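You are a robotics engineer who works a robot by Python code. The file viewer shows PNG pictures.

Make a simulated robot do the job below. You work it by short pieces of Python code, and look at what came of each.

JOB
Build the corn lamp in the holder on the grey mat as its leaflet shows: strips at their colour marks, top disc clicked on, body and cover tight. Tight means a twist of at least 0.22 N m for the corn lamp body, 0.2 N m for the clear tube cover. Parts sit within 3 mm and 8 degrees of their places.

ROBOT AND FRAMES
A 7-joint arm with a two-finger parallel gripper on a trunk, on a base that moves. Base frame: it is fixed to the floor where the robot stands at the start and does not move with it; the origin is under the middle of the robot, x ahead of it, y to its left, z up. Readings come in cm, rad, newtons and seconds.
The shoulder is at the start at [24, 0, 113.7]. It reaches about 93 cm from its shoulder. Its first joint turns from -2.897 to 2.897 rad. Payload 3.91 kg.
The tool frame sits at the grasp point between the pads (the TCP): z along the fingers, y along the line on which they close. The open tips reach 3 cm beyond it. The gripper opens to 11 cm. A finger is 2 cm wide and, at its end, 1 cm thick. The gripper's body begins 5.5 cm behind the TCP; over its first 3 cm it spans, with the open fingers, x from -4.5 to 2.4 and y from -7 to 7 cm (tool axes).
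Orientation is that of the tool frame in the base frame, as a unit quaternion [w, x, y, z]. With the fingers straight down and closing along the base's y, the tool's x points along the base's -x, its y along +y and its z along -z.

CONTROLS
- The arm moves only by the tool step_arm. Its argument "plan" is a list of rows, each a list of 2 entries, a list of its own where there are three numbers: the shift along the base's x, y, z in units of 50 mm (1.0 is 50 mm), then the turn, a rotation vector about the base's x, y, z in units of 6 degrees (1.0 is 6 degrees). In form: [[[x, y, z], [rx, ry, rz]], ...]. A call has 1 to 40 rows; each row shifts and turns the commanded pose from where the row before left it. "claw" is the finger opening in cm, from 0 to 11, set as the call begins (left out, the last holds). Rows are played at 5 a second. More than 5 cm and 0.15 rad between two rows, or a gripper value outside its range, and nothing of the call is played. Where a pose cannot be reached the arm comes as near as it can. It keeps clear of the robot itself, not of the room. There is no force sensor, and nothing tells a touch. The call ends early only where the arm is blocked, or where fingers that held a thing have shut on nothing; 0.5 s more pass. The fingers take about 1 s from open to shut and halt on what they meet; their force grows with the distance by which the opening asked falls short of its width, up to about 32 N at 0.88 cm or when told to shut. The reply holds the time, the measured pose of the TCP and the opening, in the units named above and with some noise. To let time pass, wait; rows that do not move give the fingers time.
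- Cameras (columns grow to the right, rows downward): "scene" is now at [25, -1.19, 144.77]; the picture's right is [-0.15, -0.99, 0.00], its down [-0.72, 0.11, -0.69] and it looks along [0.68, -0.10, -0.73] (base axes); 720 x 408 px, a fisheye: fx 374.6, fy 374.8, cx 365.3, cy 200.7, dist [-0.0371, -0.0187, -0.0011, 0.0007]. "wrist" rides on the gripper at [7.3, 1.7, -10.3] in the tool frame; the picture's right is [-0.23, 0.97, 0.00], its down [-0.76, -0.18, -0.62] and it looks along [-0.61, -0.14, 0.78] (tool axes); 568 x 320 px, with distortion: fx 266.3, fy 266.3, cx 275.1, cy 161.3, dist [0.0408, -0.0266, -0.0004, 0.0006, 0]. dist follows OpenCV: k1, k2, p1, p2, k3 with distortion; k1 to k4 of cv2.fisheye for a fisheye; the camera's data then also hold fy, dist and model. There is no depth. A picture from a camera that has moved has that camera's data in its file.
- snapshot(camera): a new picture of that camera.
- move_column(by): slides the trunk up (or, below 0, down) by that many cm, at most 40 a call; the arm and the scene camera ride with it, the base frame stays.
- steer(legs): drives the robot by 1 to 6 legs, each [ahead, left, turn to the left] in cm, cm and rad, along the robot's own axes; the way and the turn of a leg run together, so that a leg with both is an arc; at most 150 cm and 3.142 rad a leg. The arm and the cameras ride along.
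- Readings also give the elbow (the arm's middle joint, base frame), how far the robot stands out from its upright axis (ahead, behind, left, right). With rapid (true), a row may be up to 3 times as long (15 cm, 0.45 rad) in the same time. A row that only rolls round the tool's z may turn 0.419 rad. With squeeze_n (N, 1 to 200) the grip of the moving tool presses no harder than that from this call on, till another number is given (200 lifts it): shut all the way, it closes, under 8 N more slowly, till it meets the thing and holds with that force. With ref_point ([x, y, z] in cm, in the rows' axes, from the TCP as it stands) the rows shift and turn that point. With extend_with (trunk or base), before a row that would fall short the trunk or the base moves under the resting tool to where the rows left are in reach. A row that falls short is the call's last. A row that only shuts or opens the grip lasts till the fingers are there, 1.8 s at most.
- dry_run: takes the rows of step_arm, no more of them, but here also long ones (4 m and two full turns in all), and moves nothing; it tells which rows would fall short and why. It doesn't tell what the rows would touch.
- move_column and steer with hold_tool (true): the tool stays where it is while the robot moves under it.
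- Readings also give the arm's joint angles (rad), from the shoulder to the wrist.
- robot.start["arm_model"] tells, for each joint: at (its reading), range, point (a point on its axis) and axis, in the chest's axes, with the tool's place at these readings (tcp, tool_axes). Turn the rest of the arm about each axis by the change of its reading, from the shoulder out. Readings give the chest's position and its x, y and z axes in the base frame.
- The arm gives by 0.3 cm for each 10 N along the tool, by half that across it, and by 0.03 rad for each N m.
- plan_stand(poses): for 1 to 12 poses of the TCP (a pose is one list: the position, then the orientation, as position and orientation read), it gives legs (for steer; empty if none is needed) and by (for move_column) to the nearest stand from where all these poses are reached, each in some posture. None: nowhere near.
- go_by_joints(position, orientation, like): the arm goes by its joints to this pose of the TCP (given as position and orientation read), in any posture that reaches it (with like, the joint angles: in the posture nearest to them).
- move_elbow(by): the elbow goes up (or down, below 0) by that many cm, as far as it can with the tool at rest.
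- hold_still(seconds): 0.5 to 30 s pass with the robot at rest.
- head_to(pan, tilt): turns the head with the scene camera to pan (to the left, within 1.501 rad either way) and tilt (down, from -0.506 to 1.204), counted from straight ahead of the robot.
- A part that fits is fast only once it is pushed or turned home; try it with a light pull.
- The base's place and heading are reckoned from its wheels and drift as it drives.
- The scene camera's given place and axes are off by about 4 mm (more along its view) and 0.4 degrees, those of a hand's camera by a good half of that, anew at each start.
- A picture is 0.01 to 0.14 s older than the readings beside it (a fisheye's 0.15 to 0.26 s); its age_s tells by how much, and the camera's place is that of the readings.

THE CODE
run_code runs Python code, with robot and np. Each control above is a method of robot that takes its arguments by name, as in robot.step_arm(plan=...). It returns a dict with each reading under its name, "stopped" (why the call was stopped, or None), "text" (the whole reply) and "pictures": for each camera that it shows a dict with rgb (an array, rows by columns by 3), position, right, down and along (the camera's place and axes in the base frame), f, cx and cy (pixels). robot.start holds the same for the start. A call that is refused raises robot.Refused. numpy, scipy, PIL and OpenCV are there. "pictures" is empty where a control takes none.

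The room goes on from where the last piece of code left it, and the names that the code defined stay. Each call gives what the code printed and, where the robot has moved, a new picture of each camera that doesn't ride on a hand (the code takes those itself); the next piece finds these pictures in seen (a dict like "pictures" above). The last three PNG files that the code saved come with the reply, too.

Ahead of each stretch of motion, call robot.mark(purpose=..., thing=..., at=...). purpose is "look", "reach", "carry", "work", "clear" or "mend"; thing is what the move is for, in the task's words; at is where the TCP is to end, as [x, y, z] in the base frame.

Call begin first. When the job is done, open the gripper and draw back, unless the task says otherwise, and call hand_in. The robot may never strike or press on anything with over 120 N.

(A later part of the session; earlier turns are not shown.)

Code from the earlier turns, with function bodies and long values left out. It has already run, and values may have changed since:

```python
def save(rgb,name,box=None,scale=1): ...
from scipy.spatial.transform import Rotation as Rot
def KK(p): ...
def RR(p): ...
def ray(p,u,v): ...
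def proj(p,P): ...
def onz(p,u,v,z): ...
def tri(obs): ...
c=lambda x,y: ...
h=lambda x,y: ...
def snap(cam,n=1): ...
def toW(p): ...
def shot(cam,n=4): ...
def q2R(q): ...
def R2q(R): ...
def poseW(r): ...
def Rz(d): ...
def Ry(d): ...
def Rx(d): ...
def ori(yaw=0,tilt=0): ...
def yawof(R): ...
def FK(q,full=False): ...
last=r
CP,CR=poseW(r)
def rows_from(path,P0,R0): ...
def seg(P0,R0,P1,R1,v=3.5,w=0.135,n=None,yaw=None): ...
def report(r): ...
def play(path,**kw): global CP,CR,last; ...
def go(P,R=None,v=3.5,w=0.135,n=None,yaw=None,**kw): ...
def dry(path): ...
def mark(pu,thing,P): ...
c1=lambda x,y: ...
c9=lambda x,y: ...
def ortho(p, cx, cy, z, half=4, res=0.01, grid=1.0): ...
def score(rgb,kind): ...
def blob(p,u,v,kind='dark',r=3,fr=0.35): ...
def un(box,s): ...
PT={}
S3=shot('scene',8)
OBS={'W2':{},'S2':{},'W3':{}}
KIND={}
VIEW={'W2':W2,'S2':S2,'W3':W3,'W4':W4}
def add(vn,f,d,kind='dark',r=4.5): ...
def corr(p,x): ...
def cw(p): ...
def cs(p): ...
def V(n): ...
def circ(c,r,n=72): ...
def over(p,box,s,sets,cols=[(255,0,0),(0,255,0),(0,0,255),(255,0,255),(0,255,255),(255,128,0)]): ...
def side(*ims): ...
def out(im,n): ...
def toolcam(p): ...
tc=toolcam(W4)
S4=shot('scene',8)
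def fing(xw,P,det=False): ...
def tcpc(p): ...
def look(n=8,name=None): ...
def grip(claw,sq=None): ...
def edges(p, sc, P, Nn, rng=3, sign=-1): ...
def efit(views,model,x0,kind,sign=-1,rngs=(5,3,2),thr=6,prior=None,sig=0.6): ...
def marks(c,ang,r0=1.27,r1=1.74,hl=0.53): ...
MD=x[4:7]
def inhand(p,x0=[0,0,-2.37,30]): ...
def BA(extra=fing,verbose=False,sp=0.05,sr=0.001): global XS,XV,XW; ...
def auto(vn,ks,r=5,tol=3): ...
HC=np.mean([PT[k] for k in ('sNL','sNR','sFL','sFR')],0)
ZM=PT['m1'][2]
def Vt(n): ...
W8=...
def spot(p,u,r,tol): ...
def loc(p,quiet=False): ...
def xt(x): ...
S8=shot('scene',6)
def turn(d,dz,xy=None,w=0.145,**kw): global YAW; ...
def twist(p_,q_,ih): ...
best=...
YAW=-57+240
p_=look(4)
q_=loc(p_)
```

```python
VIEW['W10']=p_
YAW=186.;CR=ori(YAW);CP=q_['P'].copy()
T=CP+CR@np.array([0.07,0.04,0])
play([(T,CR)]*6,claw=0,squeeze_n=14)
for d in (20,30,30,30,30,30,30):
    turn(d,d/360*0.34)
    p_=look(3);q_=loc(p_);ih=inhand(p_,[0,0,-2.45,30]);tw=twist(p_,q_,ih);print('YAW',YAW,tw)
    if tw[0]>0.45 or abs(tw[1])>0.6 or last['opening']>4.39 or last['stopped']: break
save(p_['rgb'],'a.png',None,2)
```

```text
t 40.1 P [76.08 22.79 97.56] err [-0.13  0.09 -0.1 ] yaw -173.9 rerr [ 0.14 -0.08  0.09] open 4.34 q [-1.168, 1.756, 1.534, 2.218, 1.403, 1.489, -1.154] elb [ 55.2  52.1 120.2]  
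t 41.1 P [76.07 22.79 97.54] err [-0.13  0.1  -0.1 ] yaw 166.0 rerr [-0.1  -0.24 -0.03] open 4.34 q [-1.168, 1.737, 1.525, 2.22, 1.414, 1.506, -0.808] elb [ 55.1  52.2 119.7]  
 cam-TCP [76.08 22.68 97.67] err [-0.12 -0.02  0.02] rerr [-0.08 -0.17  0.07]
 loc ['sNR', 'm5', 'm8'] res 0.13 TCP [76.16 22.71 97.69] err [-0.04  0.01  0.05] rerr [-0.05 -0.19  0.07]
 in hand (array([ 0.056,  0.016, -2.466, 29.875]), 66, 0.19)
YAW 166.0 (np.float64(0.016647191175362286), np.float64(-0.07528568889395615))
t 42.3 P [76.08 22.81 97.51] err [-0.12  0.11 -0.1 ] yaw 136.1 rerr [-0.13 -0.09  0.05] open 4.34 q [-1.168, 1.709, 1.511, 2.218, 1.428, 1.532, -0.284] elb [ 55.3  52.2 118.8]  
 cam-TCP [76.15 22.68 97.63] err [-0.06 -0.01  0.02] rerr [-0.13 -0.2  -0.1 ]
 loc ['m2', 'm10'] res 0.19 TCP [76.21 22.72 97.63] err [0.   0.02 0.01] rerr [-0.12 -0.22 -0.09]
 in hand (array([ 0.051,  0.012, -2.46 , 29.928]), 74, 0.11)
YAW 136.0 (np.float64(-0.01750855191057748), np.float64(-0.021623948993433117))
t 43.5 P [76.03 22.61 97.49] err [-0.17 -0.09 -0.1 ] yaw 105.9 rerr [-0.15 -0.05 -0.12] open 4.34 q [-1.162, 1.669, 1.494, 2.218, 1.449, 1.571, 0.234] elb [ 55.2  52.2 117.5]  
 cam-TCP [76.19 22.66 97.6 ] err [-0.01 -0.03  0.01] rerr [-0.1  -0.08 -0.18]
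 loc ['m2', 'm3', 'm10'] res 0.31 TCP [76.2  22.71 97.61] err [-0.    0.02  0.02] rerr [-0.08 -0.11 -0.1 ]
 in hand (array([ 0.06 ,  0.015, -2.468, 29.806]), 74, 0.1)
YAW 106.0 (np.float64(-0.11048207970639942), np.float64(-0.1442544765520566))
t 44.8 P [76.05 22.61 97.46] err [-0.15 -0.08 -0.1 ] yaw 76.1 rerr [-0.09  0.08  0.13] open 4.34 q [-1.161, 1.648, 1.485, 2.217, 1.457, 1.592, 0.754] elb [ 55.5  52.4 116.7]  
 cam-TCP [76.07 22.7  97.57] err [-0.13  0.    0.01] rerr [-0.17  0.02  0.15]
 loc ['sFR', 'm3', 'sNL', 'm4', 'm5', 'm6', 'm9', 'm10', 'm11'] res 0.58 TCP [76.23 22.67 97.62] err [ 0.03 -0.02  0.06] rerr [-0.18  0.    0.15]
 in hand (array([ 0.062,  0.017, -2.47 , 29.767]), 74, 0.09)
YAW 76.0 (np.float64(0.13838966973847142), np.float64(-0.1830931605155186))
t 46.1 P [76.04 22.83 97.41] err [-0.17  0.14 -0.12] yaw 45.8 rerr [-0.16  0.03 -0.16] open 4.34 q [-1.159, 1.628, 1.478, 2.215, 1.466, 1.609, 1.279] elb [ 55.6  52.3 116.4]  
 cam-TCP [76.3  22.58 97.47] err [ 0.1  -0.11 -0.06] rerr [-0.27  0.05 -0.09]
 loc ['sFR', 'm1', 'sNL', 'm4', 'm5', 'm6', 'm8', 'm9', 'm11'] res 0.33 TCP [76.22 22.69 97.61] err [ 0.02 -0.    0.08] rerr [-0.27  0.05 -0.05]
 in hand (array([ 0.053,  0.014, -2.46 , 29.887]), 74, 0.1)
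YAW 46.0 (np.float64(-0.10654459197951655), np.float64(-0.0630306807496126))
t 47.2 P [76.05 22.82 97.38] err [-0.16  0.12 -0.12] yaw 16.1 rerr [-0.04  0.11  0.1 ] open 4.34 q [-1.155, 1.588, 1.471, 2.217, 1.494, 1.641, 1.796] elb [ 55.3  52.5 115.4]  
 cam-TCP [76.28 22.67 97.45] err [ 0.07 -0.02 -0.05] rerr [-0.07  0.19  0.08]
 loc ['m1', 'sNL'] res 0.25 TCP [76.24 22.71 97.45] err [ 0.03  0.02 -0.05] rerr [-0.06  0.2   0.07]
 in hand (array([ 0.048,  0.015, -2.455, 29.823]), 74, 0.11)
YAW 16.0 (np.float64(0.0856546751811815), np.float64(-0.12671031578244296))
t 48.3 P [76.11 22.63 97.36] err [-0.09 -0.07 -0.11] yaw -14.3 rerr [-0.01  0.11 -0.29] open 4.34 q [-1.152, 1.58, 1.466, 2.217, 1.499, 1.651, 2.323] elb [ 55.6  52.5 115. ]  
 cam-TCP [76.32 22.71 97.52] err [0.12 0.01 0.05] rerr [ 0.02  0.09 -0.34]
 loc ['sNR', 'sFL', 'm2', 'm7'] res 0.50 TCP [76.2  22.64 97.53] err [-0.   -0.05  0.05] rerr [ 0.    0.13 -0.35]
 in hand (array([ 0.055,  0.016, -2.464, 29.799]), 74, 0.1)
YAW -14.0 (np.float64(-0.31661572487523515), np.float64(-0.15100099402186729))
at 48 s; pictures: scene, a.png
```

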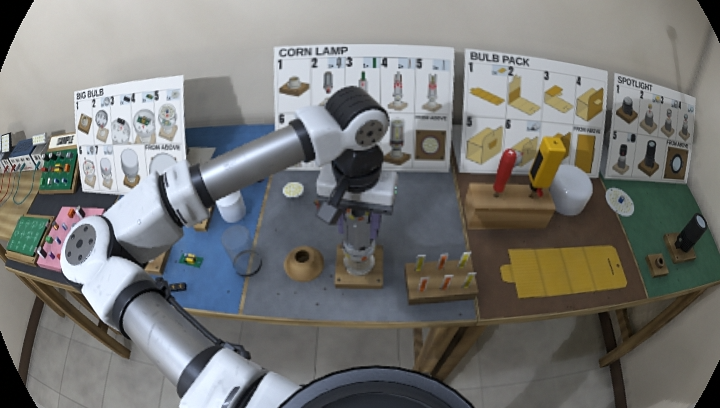

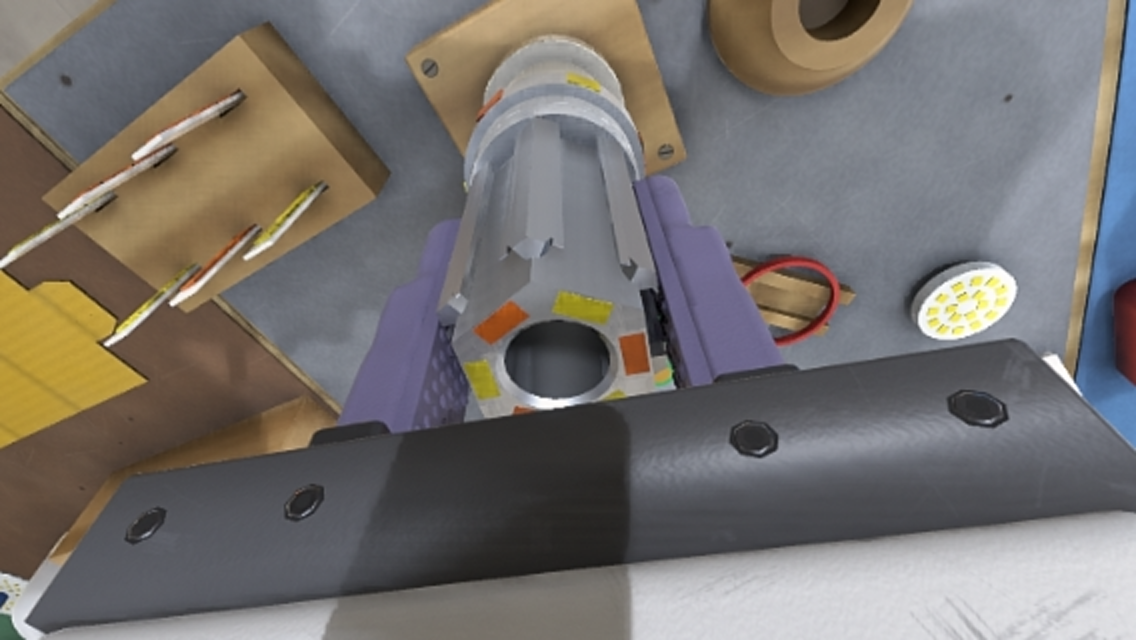

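```python
VIEW['W11']=p_
turn(37,0.035)
p_=look(3);q_=loc(p_);ih=inhand(p_,[0,0,-2.45,30]);tw=twist(p_,q_,ih);print('YAW',YAW,tw)
print(last['text'])
S9=shot('scene',6);out(side(over(cs(S8),(320,190,400,295),7,[circ([HC[0],HC[1],ZM+5.3],2.0)]),over(cs(S9),(320,190,400,295),7,[circ([HC[0],HC[1],ZM+5.3],2.0)])),'a.png')
```

```text
t 49.8 P [76.1  22.62 97.33] err [-0.1  -0.07 -0.11] yaw -51.2 rerr [ 0.03  0.11 -0.2 ] open 4.34 q [-1.152, 1.569, 1.463, 2.217, 1.506, 1.66, 2.967] elb [ 55.9  52.2 114.4]  
 cam-TCP [76.27 22.62 97.42] err [ 0.07 -0.07 -0.02] rerr [ 0.07  0.09 -0.27]
 loc ['sNR', 'sFL', 'm2', 'm3', 'm7', 'm10'] res 0.78 TCP [76.23 22.68 97.47] err [ 0.03 -0.02  0.03] rerr [ 0.07  0.16 -0.23]
 in hand (array([ 0.057,  0.016, -2.466, 29.813]), 74, 0.11)
YAW -51.0 (np.float64(-0.2159650637143643), np.float64(-0.13680912690992741))
t: 49.8
position: [79.07, -7.14, 97.33]
orientation: [-0.001, 0.594, 0.804, 0.0]
opening: 4.34
joint angles: [-1.152, 1.569, 1.463, 2.217, 1.506, 1.66, 2.967]
elbow: [71.24, 27.77, 114.39]
joints allow a turn about the tool's z of: [0.0, -6.109]
trunk travel left (down, up): [-65.6, 2.6]
robot x, y, heading: [20.74, 14.2, -0.377]
stands out: [68.0, 34.0, 38.0, 34.0]
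chest position: [33.59, 9.08, 114.13]
chest axes: [[0.9289, -0.3703, 0.0002], [0.3703, 0.9289, 0.0], [-0.0001, 0.0001, 1.0]]
head pan, tilt: [0.002, 0.85]
at 50 s; pictures: scene, a.png
```

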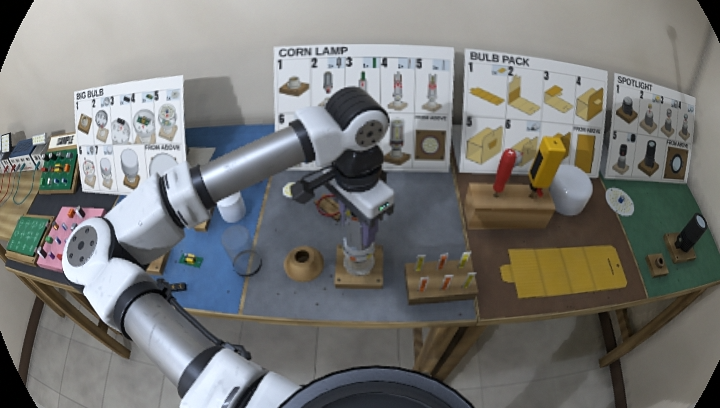

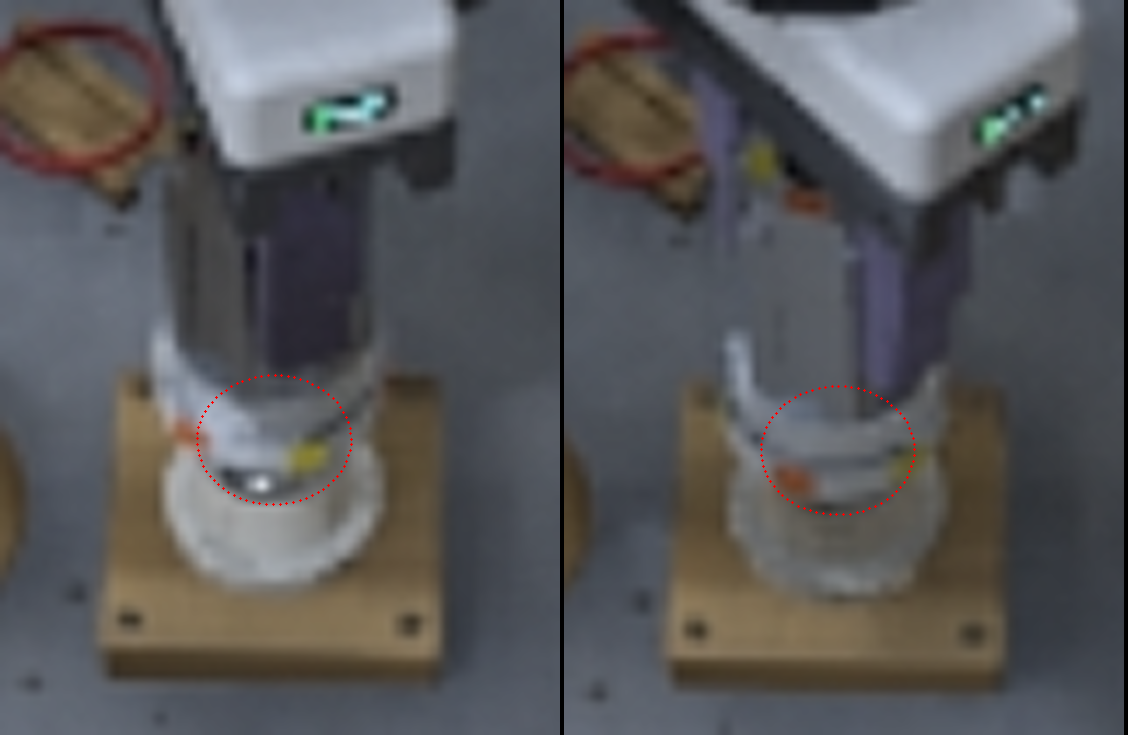

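```python
mark('work','corn lamp body',[HC[0],HC[1],97.3])
grip(6.3)
YAW+=300
go(CP,ori(YAW),yaw=300,w=0.41)
p_=look(4,'W12');q_=loc(p_);ih=inhand(p_,[0,0,-2.45,30])
assert abs(ih[0])<0.2 and abs(ih[1])<0.2 and abs(ih[3]-30)<2
grip(0,13)
for d in (40,35,35,30,30,30,30,30,35):
    turn(d,d/360*0.35)
    p_=look(3);q_=loc(p_);ih=inhand(p_,[0,0,-2.45,30]);tw=twist(p_,q_,ih);print('YAW',YAW,tw)
    if tw[0]>0.45 or abs(tw[1])>0.6 or last['opening']>4.39 or last['stopped']: break
save(p_['rgb'],'a.png',None,2)
```

```text
t 50.5 P [75.99 22.57 97.18] err [-0.21 -0.13 -0.26] yaw -51.3 rerr [ 0.03  0.11 -0.29] open 6.32 q [-1.152, 1.567, 1.464, 2.218, 1.508, 1.66, 2.969] elb [ 55.8  52.2 114.3]  
t 53.6 P [75.98 22.6  97.17] err [-0.22 -0.1  -0.27] yaw -110.9 rerr [0.   0.   0.11] open 6.32 q [-1.166, 1.775, 1.567, 2.22, 1.405, 1.45, -2.251] elb [ 55.   51.9 121.2]  
 cam-TCP [76.04 22.68 97.29] err [-0.17 -0.01 -0.15] rerr [-0.07  0.05  0.23]
 loc ['sFR', 'sNL', 'm4', 'm6', 'm11'] res 0.69 TCP [76.24 22.71 97.42] err [ 0.04  0.01 -0.02] rerr [-0.06 -0.    0.25]
 in hand (array([ 0.028,  0.024, -2.586, 30.241]), 72, 0.1)
t 55.4 P [75.99 22.61 97.17] err [-0.22 -0.09 -0.27] yaw -110.9 rerr [0.   0.   0.11] open 4.28 q [-1.166, 1.775, 1.567, 2.22, 1.405, 1.45, -2.25] elb [ 55.   51.9 121.2]  
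t 56.9 P [75.99 22.6  97.13] err [-0.21 -0.09 -0.27] yaw -151.1 rerr [ 0.1   0.05 -0.06] open 4.28 q [-1.164, 1.731, 1.546, 2.218, 1.428, 1.494, -1.557] elb [ 54.9  52.2 120.1]  
 cam-TCP [76.15 22.64 97.27] err [-0.06 -0.06 -0.13] rerr [-0.04  0.07 -0.05]
 loc ['sFR', 'm1', 'sNL', 'm4', 'm5', 'm6', 'm7', 'm9'] res 0.66 TCP [76.25 22.7  97.32] err [ 0.05  0.   -0.08] rerr [ 0.02  0.04 -0.08]
 in hand (array([ 0.021,  0.021, -2.593, 30.174]), 72, 0.19)
YAW 209.0 (np.float64(-0.06847120364493664), np.float64(0.2235276679796172))
t 58.2 P [76.1  22.76 97.12] err [-0.1   0.07 -0.25] yaw 174.1 rerr [0.   0.   0.06] open 4.28 q [-1.164, 1.696, 1.532, 2.22, 1.447, 1.525, -0.951] elb [ 55.3  52.3 118.9]  
 cam-TCP [76.12 22.65 97.31] err [-0.08 -0.04 -0.05] rerr [ 0.04 -0.   -0.02]
 loc ['m1', 'm5', 'm8', 'm9'] res 0.15 TCP [76.22 22.67 97.25] err [ 0.02 -0.03 -0.11] rerr [ 0.04 -0.04 -0.01]
 in hand (array([ 0.016,  0.022, -2.586, 30.046]), 71, 0.13)
YAW 174.0 (np.float64(0.023803989597851825), np.float64(0.0959098751068197))
t 59.5 P [76.1  22.76 97.08] err [-0.1   0.07 -0.25] yaw 139.0 rerr [0.   0.   0.04] open 4.28 q [-1.161, 1.662, 1.517, 2.22, 1.466, 1.56, -0.344] elb [ 55.5  52.1 117.7]  
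 cam-TCP [76.18 22.65 97.11] err [-0.03 -0.04 -0.22] rerr [-0.04 -0.06 -0.08]
 loc ['m2', 'm10'] res 0.13 TCP [76.24 22.7  97.13] err [ 0.04  0.01 -0.2 ] rerr [-0.02 -0.08 -0.07]
 in hand (array([ 0.016,  0.021, -2.591, 30.159]), 72, 0.11)
YAW 139.0 (np.float64(-0.012915816460165465), np.float64(0.20886196816365654))
t 60.7 P [76.07 22.67 96.88] err [-0.13 -0.02 -0.42] yaw 109.4 rerr [0.   0.   0.45] open 4.28 q [-1.161, 1.646, 1.51, 2.22, 1.475, 1.574, 0.168] elb [ 55.3  52.5 117. ]  
 cam-TCP [76.17 22.63 97.1 ] err [-0.04 -0.06 -0.2 ] rerr [ 0.01 -0.08  0.49]
 loc ['m2', 'm3', 'm10'] res 0.22 TCP [76.21 22.66 97.17] err [ 0.01 -0.04 -0.13] rerr [ 0.03 -0.12  0.48]
 in hand (array([ 0.007,  0.016, -2.583, 29.847]), 72, 0.11)
YAW 109.0 (np.float64(0.46442794290620615), np.float64(-0.10321224993548839))
at 61 s; pictures: scene, a.png
```

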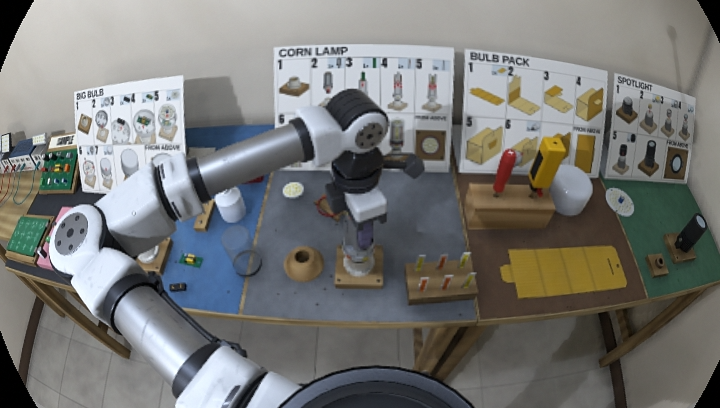

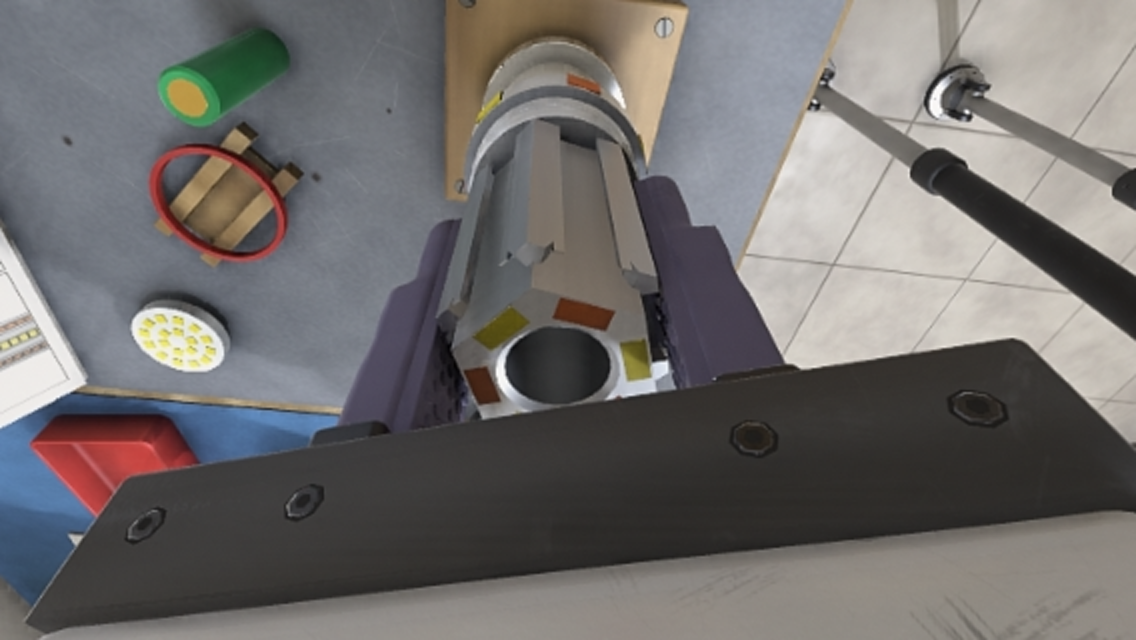

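```python
VIEW['W13']=p_
for d in (4,5,6):
    turn(d,0,w=0.05)
    p_=look(3);q_=loc(p_);ih=inhand(p_,[0,0,-2.58,ih[3]-1]);tw=twist(p_,q_,ih);print('YAW',YAW,tw)
    if tw[0]>0.95 or abs(tw[1])>1.2 or last['opening']>4.36 or last['stopped']: break
```

```text
t 61.4 P [76.06 22.69 96.88] err [-0.14 -0.   -0.42] yaw 106.4 rerr [0.15 0.05 1.36] open 4.37 q [-1.161, 1.644, 1.51, 2.22, 1.475, 1.576, 0.223] elb [ 55.3  52.5 117. ]  
 cam-TCP [76.08 22.66 97.16] err [-0.12 -0.03 -0.14] rerr [ 0.08 -0.04  1.24]
 loc ['m2', 'm3', 'm10'] res 0.39 TCP [76.18 22.71 97.16] err [-0.03  0.01 -0.14] rerr [ 0.09 -0.1   1.34]
 in hand (array([ 0.022,  0.015, -2.586, 28.627]), 72, 0.1)
YAW 105.0 (np.float64(1.3525882299224952), np.float64(-1.323033386301784))
at 61 s; pictures: scene
```

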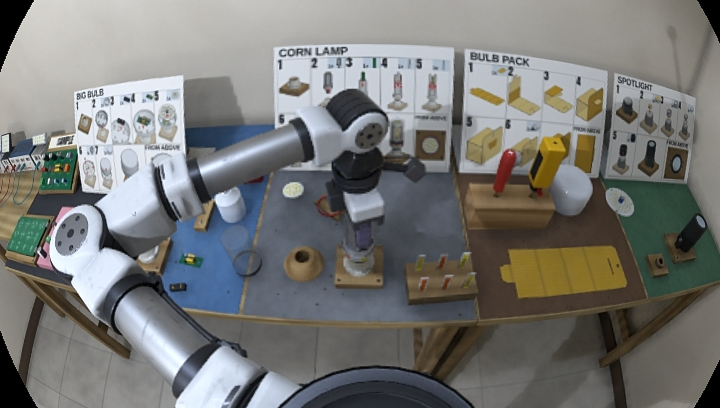

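```python
VIEW['W14']=p_;VIEW['W8']=W8
print(list(VIEW))
PT['m12']=onz(loc(VIEW['W11'],True),*blob(VIEW['W11'],*h(1008,98),'dark',4),ZM)
for k in ('m10','m11','m12'): KIND[k]='dark'
for vn in VIEW:
    if vn[0]!='W': continue
    VIEW[vn].setdefault('CP',CP);VIEW[vn].setdefault('CR',CR)
    lm=loc(VIEW[vn],True)['lm'];OBS.setdefault(vn,{})
    for k,b in lm.items():
        if k[0]=='m' or vn in('W2','W3','W4'): OBS[vn][k]=tuple(b)
for vn,xy in {'W8':(853,171),'Wy-47':(787,293),'W13':(188,98)}.items(): OBS[vn]['gtop']=blob(VIEW[vn],*h(*xy),'red',15,0.3)
BA(verbose=True)
HC=np.mean([PT[k] for k in ('sNL','sNR','sFL','sFR')],0);ZM=PT['m1'][2];print(HC,ZM)
save(VIEW['W10']['rgb'],'a.png',(385,30,568,160),8)
save(VIEW['W11']['rgb'],'b.png',(0,35,175,180),7)
```

```text
['W2', 'S2', 'W3', 'W4', 'W5', 'W6', 'W7', 'W9', 'Wy28', 'Wy-12', 'Wy-47', 'W10', 'W11', 'W12', 'W13', 'W14', 'W8']
W2 14 rms 0.14 max gtop 0.58 | S2 19 rms 0.17 max gtop 0.84 | W3 15 rms 0.08 max m4 0.16 | W4 17 rms 0.35 max gtop 1.92 | W5 10 rms 0.06 max yNR 0.16 | W6 5 rms 0.05 max m11 0.09 | W7 7 rms 0.04 max m3 0.08 | W9 3 rms 0.03 max m2 0.05 | Wy28 6 rms 0.05 max m12 0.09 | Wy-12 2 rms 0.05 max m7 0.07 | Wy-47 5 rms 0.42 max gtop 1.07 | W10 5 rms 0.05 max m6 0.06 | W11 3 rms 0.1 max m2 0.18 | W12 3 rms 0.05 max m4 0.08 | W13 4 rms 0.21 max gtop 0.44 | W14 3 rms 0.13 max m3 0.21 | W8 3 rms 0.52 max gtop 0.97 | 
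XW [-0.186  0.018  0.445] [-0.259  0.281 -0.212] sd [0.025 0.158 0.202] [0.054 0.071 0.084]
XS [-0.395 -0.415 -0.234] [-0.348 -0.05   0.07 ] cost 129.95706673283837
sNR [72.441 19.06  84.434] [0.027 0.031 0.263]
sFR [79.829 18.948 84.466] [0.032 0.035 0.264]
sFL [79.958 26.268 84.45 ] [0.036 0.032 0.265]
m1 [74.518 28.106 82.353] [0.022 0.022 0.263]
m2 [87.203 27.648 82.353] [0.031 0.029 0.263]
m3 [98.321 27.201 82.337] [0.054 0.046 0.263]
gtop [88.304 22.244 89.067] [0.041 0.034 0.263]
yNR [75.591 33.002 97.504] [0.022 0.023 0.255]
oNL [75.78  34.497 97.497] [0.023 0.024 0.255]
yL [77.169 35.087 97.49 ] [0.024 0.025 0.255]
oFL [78.384 34.182 97.494] [0.024 0.024 0.255]
yFR [78.2   32.686 97.507] [0.022 0.023 0.255]
oR [76.811 32.089 97.505] [0.021 0.023 0.255]
sNL [72.567 26.439 84.445] [0.023 0.026 0.263]
m4 [68.374 30.426 82.349] [0.028 0.027 0.262]
m5 [70.233 38.125 82.353] [0.033 0.037 0.263]
m6 [71.704 29.161 82.364] [0.022 0.022 0.262]
m7 [65.865  3.96  82.316] [0.053 0.061 0.264]
m8 [70.116 48.428 82.35 ] [0.048 0.057 0.263]
m9 [70.7   34.808 82.368] [0.027 0.028 0.262]
m10 [83.458 24.048 82.346] [0.025 0.025 0.263]
m11 [70.68  25.732 82.359] [0.025 0.026 0.263]
m12 [85.511 40.689 82.355] [0.042 0.044 0.263]
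halfw,dy,ztip,ox,oy [0.965 0.047 2.865 0.047 0.015]
[76.199 22.679 84.449] 82.35252470336475
at 61 s; pictures: a.png, b.png
```

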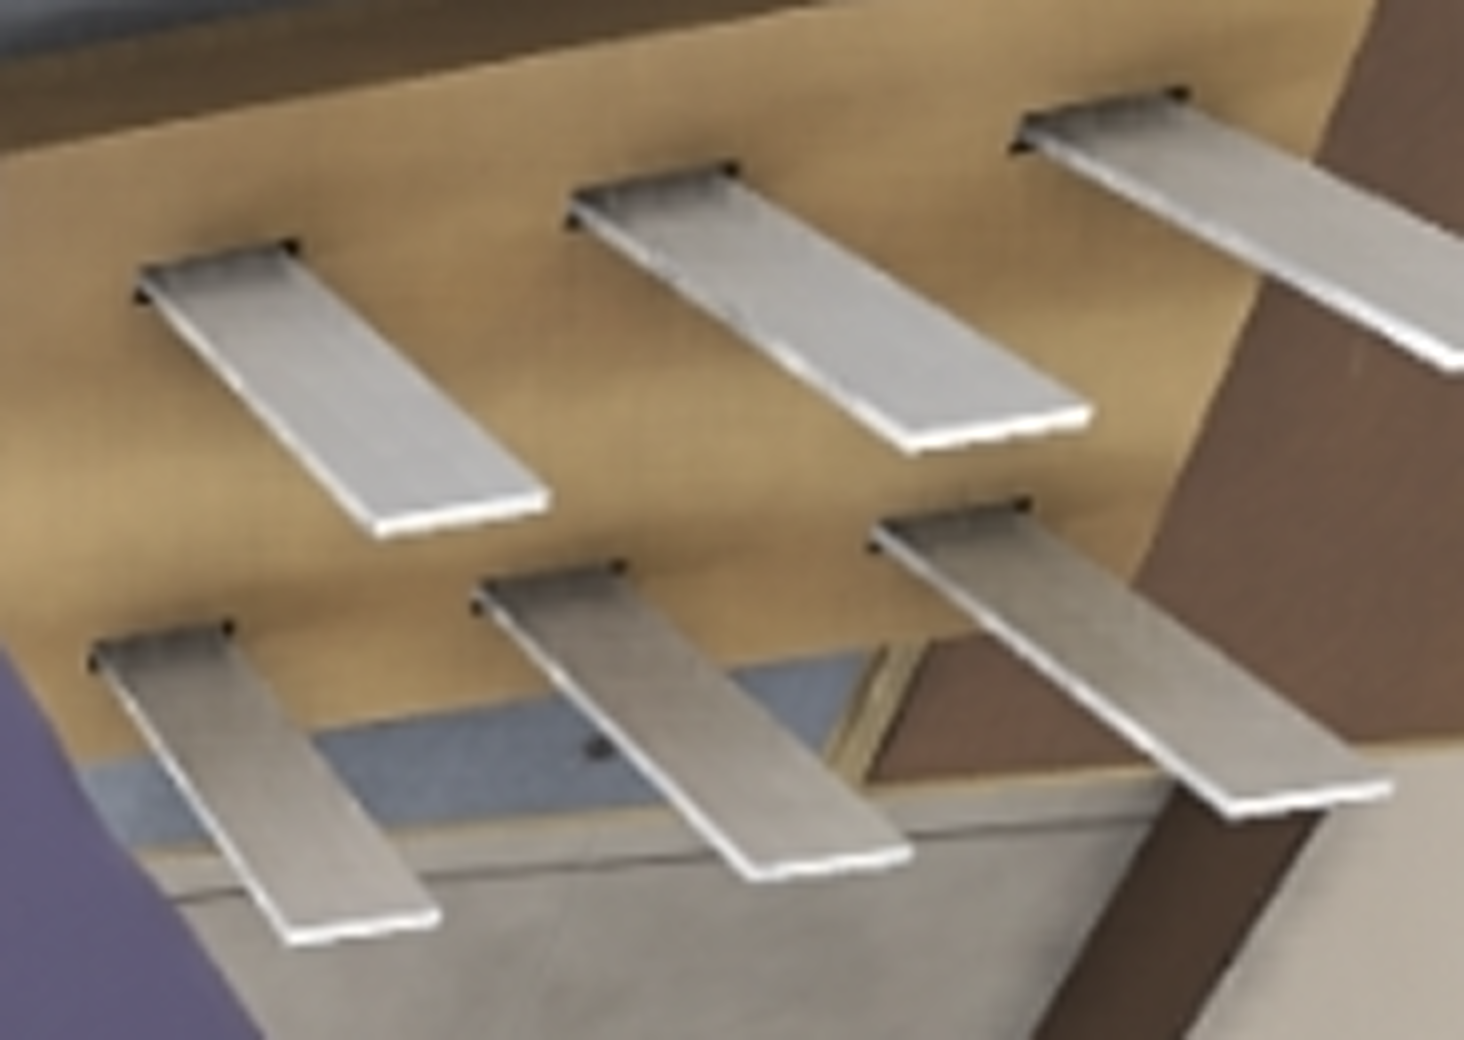

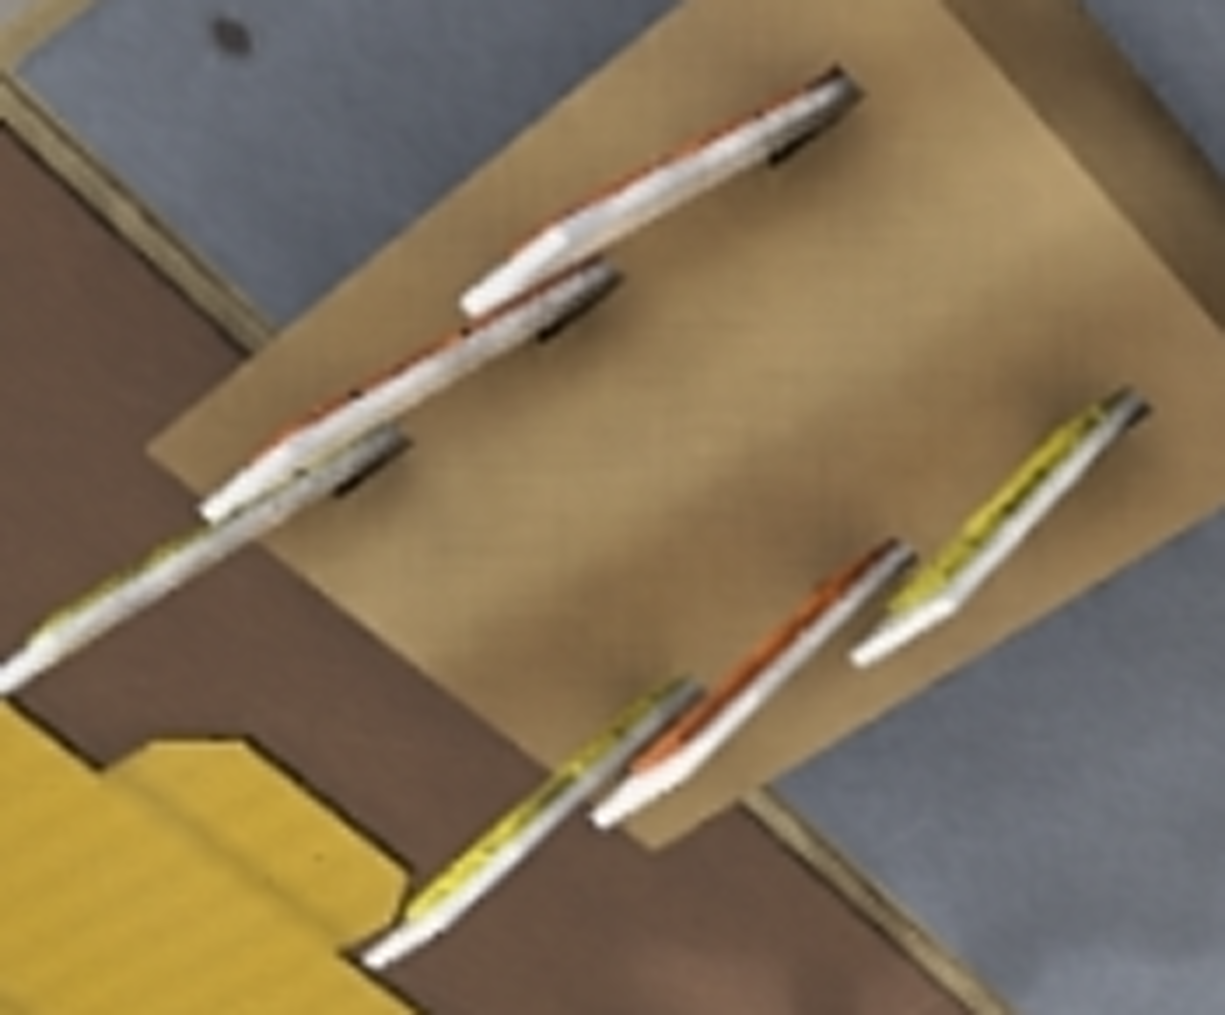

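```python
for vn in OBS: OBS[vn].pop('gtop',None)
BA()
HC=np.mean([PT[k] for k in ('sNL','sNR','sFL','sFR')],0);ZM=PT['m1'][2];print(HC,ZM)
def cmodel(x,n=48):
    P=circ(x[:3],x[3],n);return P,(P-x[:3])/x[3]
vs=[V(n) for n in ('W8','Wy-47','W13','W4')]
G,n_,m_=efit(vs,cmodel,[88.35,22.25,88.8,0.6],'red');print('driver gold',G,n_,m_)
a8=un((385,30),8);b7=un((0,35),7)
ST={}
for k,(l1,r1,l2,r2) in {'FL':((374,527),(546,497),(950,604),(855,659)),'FM':((906,442),(1090,412),(684,768),(595,821)),'NL':((286,936),(438,914),(560,238),(465,307)),'NM':((749,873),(910,851),(292,449),(204,515))}.items():
    Lp,e1=tri([(V('W10'),*a8(*l1)),(V('W11'),*b7(*l2))]);Rp,e2=tri([(V('W10'),*a8(*r1)),(V('W11'),*b7(*r2))])
    d=Lp-Rp;ST[k]=(Lp+Rp)/2;print(k,ST[k],'w',np.linalg.norm(d),'yaw',np.degrees(np.arctan2(-d[0],d[1])),e1,e2)
print('FR l',tri([(V('W10'),*a8(1448,360)),(V('W11'),*b7(445,917))]),'NR l',tri([(V('W10'),*a8(1224,808)),(V('W11'),*b7(52,642))]))
print('slot',tri([(V('W10'),*a8(138,283)),(V('W11'),*b7(1138,398))]))
print('body top',[efit([V(n)],lambda x:marks(x[:3],x[3],*MD),[76.2,22.68,99.72,a],'col') for n,a in(('W13',19.6),('W14',17.8))])
sets=[circ(G[:3],G[3],24),circ(G[:3],0.95,36),circ([G[0],G[1],ZM],0.95,36)]
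out(side(over(V('W13'),(70,5,155,75),8,sets),over(V('W8'),(380,40,450,105),8,sets)),'a.png')
out(side(over(V('W13'),(55,55,160,195),7,[]),over(V('W5'),(480,0,568,90),7,[])),'b.png')
```

```text
W2 13 rms 0.06 max m1 0.16 | S2 18 rms 0.09 max oNL 0.23 | W3 15 rms 0.07 max m4 0.16 | W4 16 rms 0.11 max yNR 0.5 | W5 10 rms 0.06 max yNR 0.16 | W6 5 rms 0.05 max m11 0.1 | W7 7 rms 0.04 max m3 0.1 | W9 3 rms 0.02 max m2 0.04 | Wy28 6 rms 0.05 max m12 0.1 | Wy-12 2 rms 0.05 max m7 0.08 | Wy-47 4 rms 0.06 max m7 0.12 | W10 5 rms 0.04 max m6 0.06 | W11 3 rms 0.11 max m2 0.19 | W12 3 rms 0.05 max m4 0.08 | W13 3 rms 0.11 max m3 0.16 | W14 3 rms 0.15 max m3 0.22 | W8 2 rms 0.05 max m3 0.06 | 
XW [-0.166  0.013  0.455] [-0.243  0.242 -0.218] sd [0.025 0.159 0.203] [0.055 0.07  0.084]
XS [-0.424 -0.463 -0.238] [-0.411 -0.018  0.09 ] cost 62.2646623473657
halfw,dy,ztip,ox,oy [0.965 0.048 2.879 0.047 0.023]
[76.194 22.673 84.401] 82.31188721543383
driver gold [88.362 22.252 88.671  0.582] 192 0.12
FL [73.99 11.61 90.38] w 1.4225329521666625 yaw 2.419509216656428 [0.0, 0.0] [0.02, 0.02]
FM [74.22   7.405 90.36 ] w 1.4713599151805117 yaw 2.3373058591239073 [0.01, 0.01] [0.02, 0.02]
NL [69.6   11.355 90.375] w 1.4333875958721005 yaw 1.602261346271226 [0.03, 0.03] [0.02, 0.02]
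NM [69.825  7.155 90.35 ] w 1.4509996554100213 yaw 1.974934010881864 [0.0, 0.0] [0.02, 0.02]
FR l (array([74.42,  3.94, 90.37]), [0.01, 0.01]) NR l (array([70.05,  3.72, 90.42]), [0.05, 0.05])
slot (array([74.15, 12.37, 85.  ]), [0.02, 0.02])
body top [(array([76.158, 22.619, 99.77 , 19.679]), 72, 0.1), (array([76.125, 22.643, 99.768, 17.788]), 72, 0.11)]
at 61 s; pictures: a.png, b.png
```

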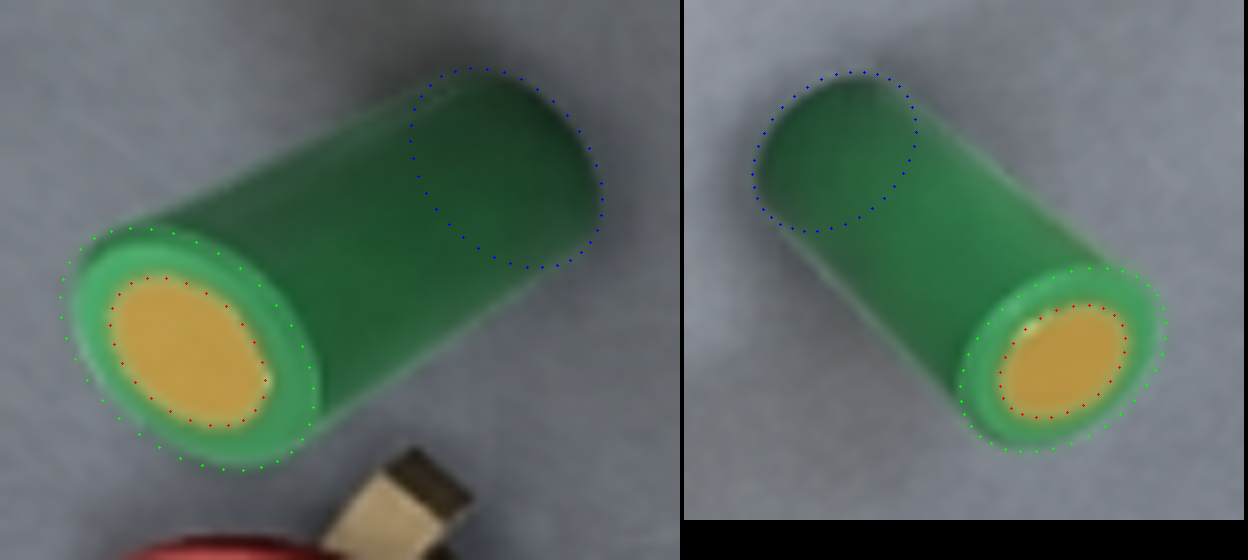

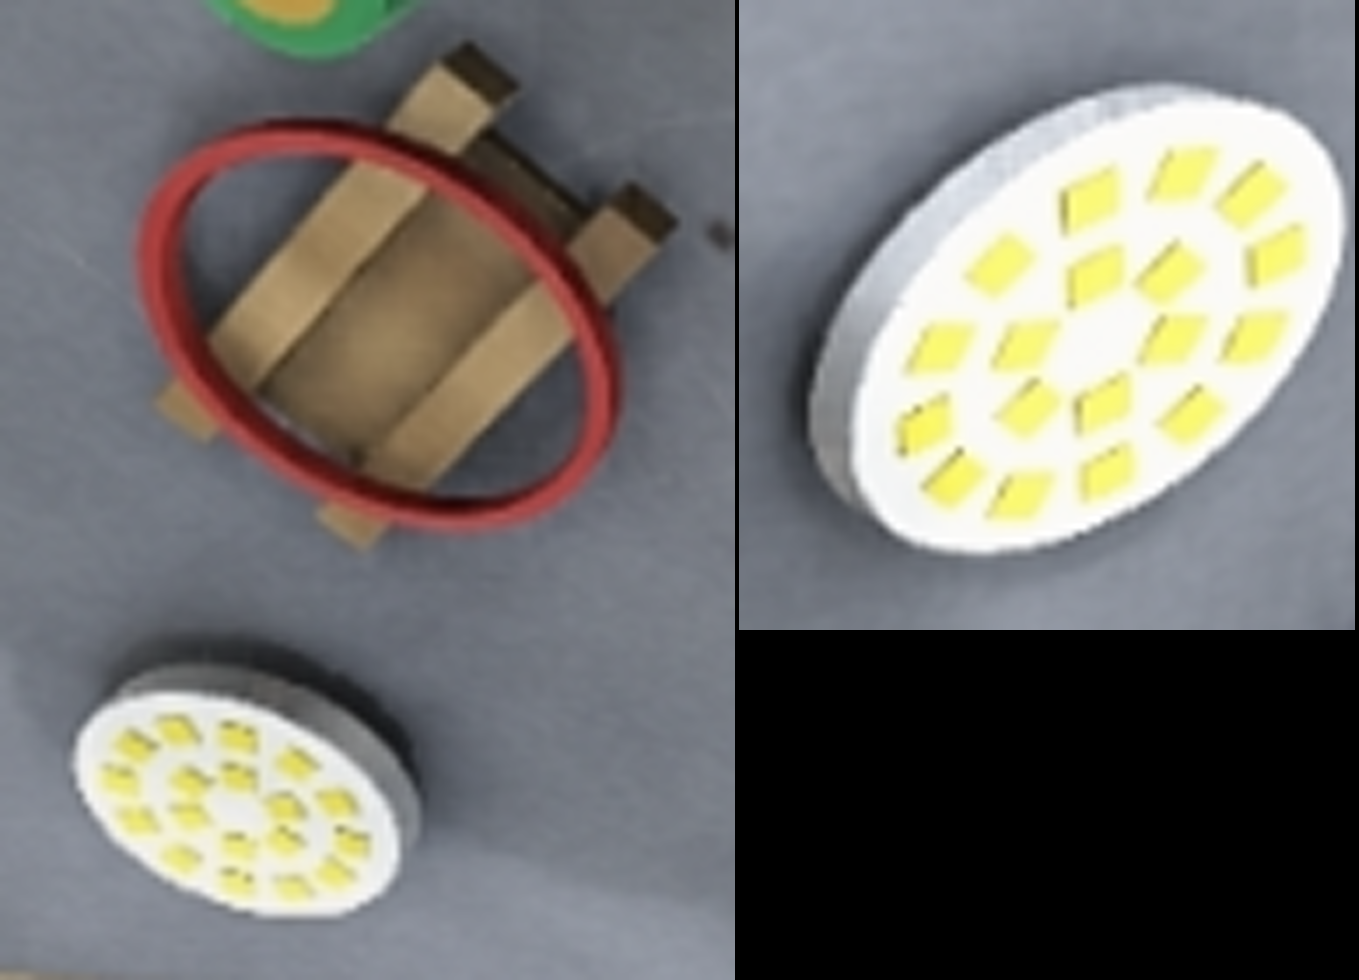

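```python
S10=shot('scene',6)
def intool(p,P,R):
    q=dict(p);q['position']=R.T@(p['position']-P)
    for k in('right','down','along'): q[k]=R.T@p[k]
    return q
TS=[intool(cs(S3),*Vt('W3')),intool(cs(S10),*Vt('W14')),intool(cs(S4),*Vt('W4')),intool(cs(S8),np.array([76.2,22.69,98.36]),ori(288))]
gr=[[[x,0,z] for x in np.arange(-12,12.1,0.25) for z in (-5.5,-8.5,-11.5)],[[x,0,z] for x in (-10,-5,0,5,10) for z in np.arange(-15,3,0.25)]]
ims=[]
for t_ in TS:
    u,v=proj(t_,[0,0,-8])[0];ims.append(over(t_,(u-85,v-55,u+85,v+65),4,gr))
out(np.vstack([side(*ims[:2]),side(*ims[2:])]),'a.png')
```

```text
at 61 s; pictures: a.png
```

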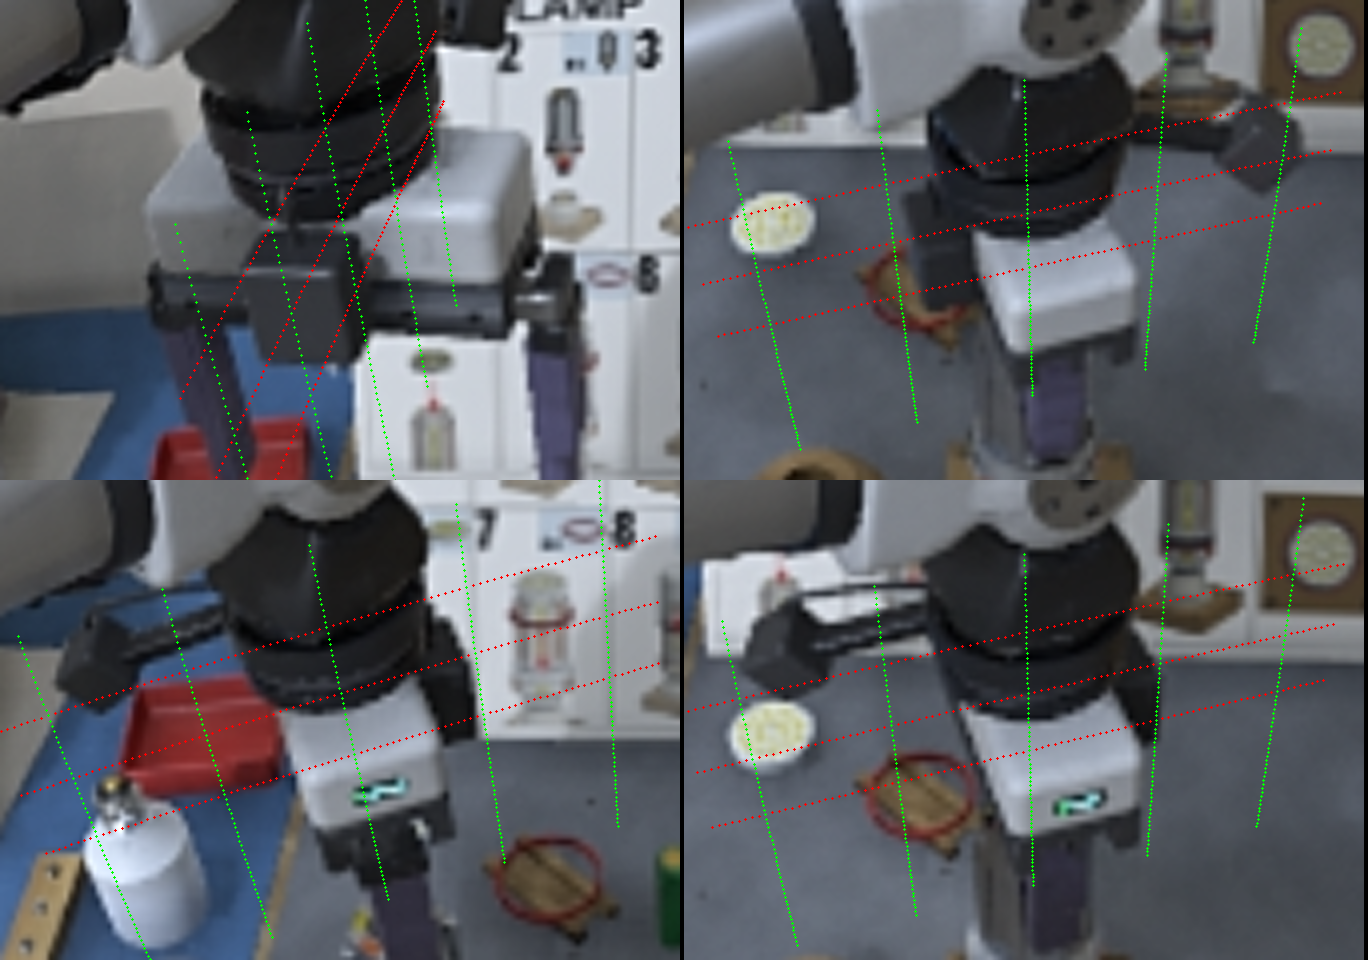

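```python
def flow(wps,yaw=None,rad=2.0,vmax=3.6,v0=1.2,v1=0.7,acc=1.0,yr=(0,1),P0=None,y0=None):
    P0=CP if P0 is None else np.array(P0,float);y0=YAW if y0 is None else y0
    pts=[P0]+[np.array(w,float) for w in wps];D=[pts[0]]
    for i in range(1,len(pts)-1):
        a,b,c_=pts[i-1],pts[i],pts[i+1];la,lb=np.linalg.norm(b-a),np.linalg.norm(c_-b)
        r_=rad[i-1] if hasattr(rad,'__len__') else rad
        s=b+(a-b)/la*min(r_,la*(.5 if i>1 else .95));e=b+(c_-b)/lb*min(r_,lb*(.5 if i<len(pts)-2 else .95))
        D+=[(1-t)**2*s+2*t*(1-t)*b+t*t*e for t in np.linspace(0,1,15)]
    D=np.array(D+[pts[-1]]);S=np.r_[0,np.cumsum(np.linalg.norm(np.diff(D,axis=0),axis=1))];Ls=S[-1]
    s=np.linspace(0,Ls,2000);X=np.stack([np.interp(s,S,D[:,k]) for k in range(3)],1)
    dy=0 if yaw is None else yaw-y0
    Y=y0+dy*np.clip((s/Ls-yr[0])/(yr[1]-yr[0]),0,1)
    v=np.minimum(vmax,np.minimum(np.sqrt(v0**2+2*acc*s),np.sqrt(v1**2+2*acc*0.6*(Ls-s))))
    for b in pts[1:-1]: v=np.minimum(v,1.8+0.5*np.linalg.norm(X-b,axis=1))
    dt=np.maximum(np.diff(s)/v[1:],np.abs(np.radians(np.diff(Y)))/0.146);Tt=np.r_[0,np.cumsum(dt)];n=int(np.ceil(Tt[-1]))
    ts=np.linspace(0,Tt[-1],n+1)[1:]
    return [(np.array([np.interp(t,Tt,X[:,k]) for k in range(3)]),ori(np.interp(t,Tt,Y))) for t in ts]
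def fly(wps,yaw=None,claw=None,sq=None,**kw):
    global YAW
    pth=flow(wps,yaw,**kw);t_=dry(pth[:40] if len(pth)<=40 else pth[::-1][::2][::-1])['text']
    assert t_.startswith('every'),t_
    k={}
    if claw is not None: k['claw']=claw
    if sq is not None: k['squeeze_n']=sq
    r=play(pth,**k)
    if yaw is not None: YAW=yaw
    return r
ZT=2.87
LC=np.array([76.18,22.66,99.75])
mark('clear','corn lamp body',[LC[0],LC[1],104.5])
grip(6.0)
T=np.array([G[0],G[1],G[2]-1.3+ZT])
mark('reach','green driver',T)
fly([[CP[0],CP[1],105.0],[T[0],T[1],104.5],T],yaw=95,yr=(0.2,0.7),rad=[2,4])
p_=look(4,'W15');q_=loc(p_)
tg=efit([toolcam(p_)],cmodel,[0,0,ZT-1.3,G[3]],'red',prior=[9,9,.05,.003],rngs=(8,4,2));print(tg, q_['R'].T@(G[:3]-q_['P']))
save(p_['rgb'],'a.png',None,2)
```

```text
t 62.1 P [76.07 22.68 96.88] err [-0.14 -0.01 -0.42] yaw 104.9 rerr [ 0.1  -0.05 -0.09] open 5.94 q [-1.161, 1.644, 1.508, 2.22, 1.475, 1.578, 0.248] elb [ 55.6  52.3 117.2]  
t 65.1 P [88.25 22.17 89.98] err [-0.11 -0.08 -0.26] yaw 94.9 rerr [-0.06 -0.1  -0.12] open 5.94 q [-0.922, 1.545, 1.646, 1.792, 1.613, 1.501, 0.611] elb [ 62.3  47.4 112.9]  
 cam-TCP [88.3  22.13 90.06] err [-0.06 -0.12 -0.18] rerr [-0.19 -0.03 -0.12]
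 loc ['m2', 'm3'] res 0.05 TCP [88.33 22.13 90.05] err [-0.03 -0.12 -0.19] rerr [-0.19 -0.04 -0.14]
(array([-0.253, -0.034,  1.561,  0.609]), 52, 0.03) [-0.123 -0.039  1.384]
at 65 s; pictures: scene, a.png
```

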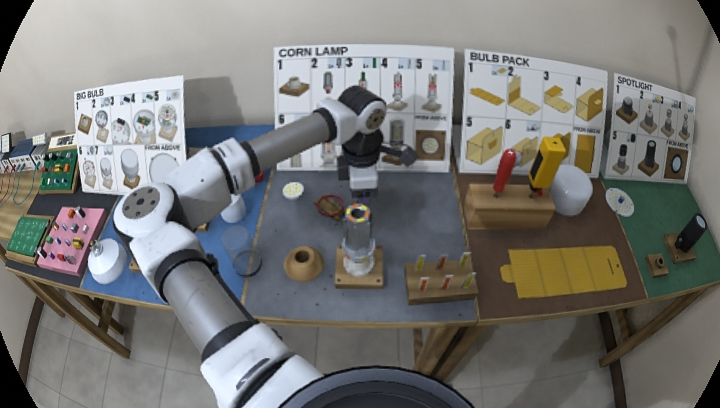

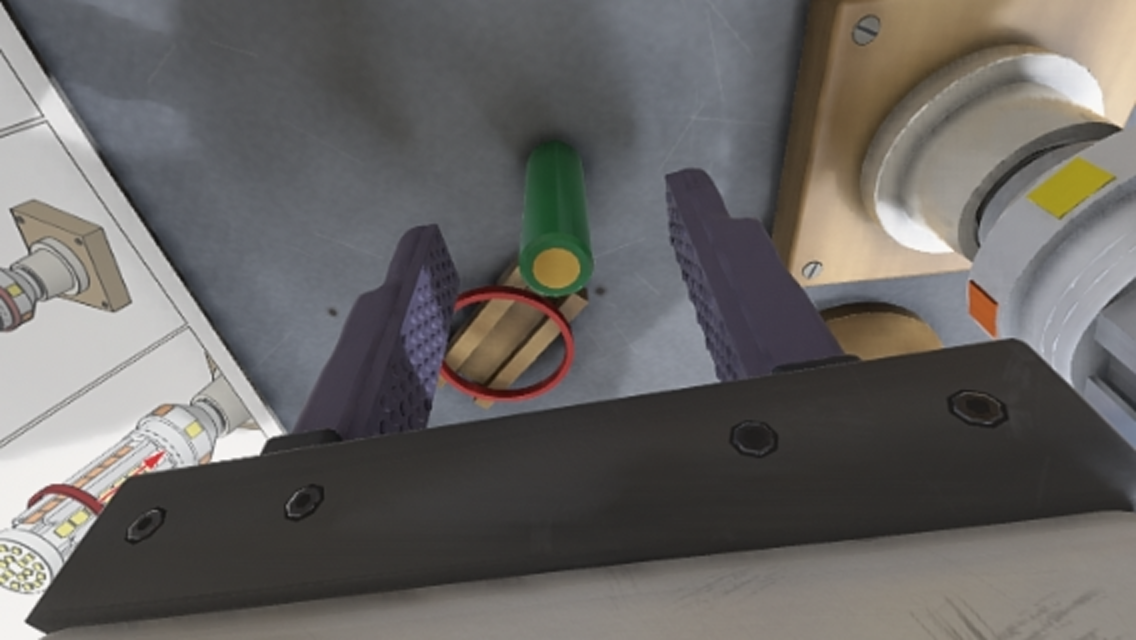

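```python
CP=CP+np.array([-0.03,-0.04,-0.17])
T=CP+CR@np.array([-0.14,-0.03,0])
play([(T,CR)]*2,claw=0,squeeze_n=12)
if last['opening']>2.0: grip(0,12)
assert 1.5<last['opening']<2.0
T=np.array([LC[0],LC[1],LC[2]+7.74+1.0])
mark('carry','green driver',[LC[0],LC[1],LC[2]+ZT+0.1])
fly([[CP[0],CP[1],T[2]+1.2],T+[2,0,0.7],T],rad=[3.5,1.5])
p_=look(6,'W16');q_=loc(p_)
tg=efit([toolcam(p_)],cmodel,[0,0,1.38,0.6],'red',prior=[9,9,.02,.02],rngs=(8,4,2));print(tg)
LA=17.8
def lampT(p,quiet=False):
    P,R=tcpc(p);x,n,m=efit([cw(p)],lambda x:marks(x[:3],x[3],*MD),[*LC,LA],'col')
    if not quiet: print(' lamp',x,n,m,'in tool',R.T@(x[:3]-P))
    q=cw(p);q['position']=q['position']+LC-x[:3];q['P']=P+LC-x[:3];q['R']=R;q['ang']=x[3];return q
q_=lampT(p_);print(q_['P']-CP)
tc=toolcam(p_)
out(over(tc,(220,20,340,160),7,[circ([tg[0][0],tg[0][1],7.74],0.93,36),circ(tg[0][:3],0.6,24),circ(q_['R'].T@(LC-q_['P']),1.25)]),'a.png')
```

```text
t 66.6 P [88.37 22.29 90.01] err [ 0.02 -0.07 -0.06] yaw 94.9 rerr [-0.06 -0.1  -0.12] open 4.46 q [-0.925, 1.545, 1.646, 1.792, 1.611, 1.501, 0.614] elb [ 62.   47.8 113. ]  
t 67.6 P [88.37 22.29 90.01] err [ 0.02 -0.07 -0.06] yaw 94.9 rerr [-0.06 -0.1  -0.12] open 2.92 q [-0.925, 1.545, 1.646, 1.792, 1.611, 1.501, 0.614] elb [ 62.   47.8 113. ]  
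Traceback (most recent call last):
  File "code32", line 6, in <module>
    assert 1.5<last['opening']<2.0
           ^^^^^^^^^^^^^^^^^^^^^^^
AssertionError
at 68 s; pictures: scene
```

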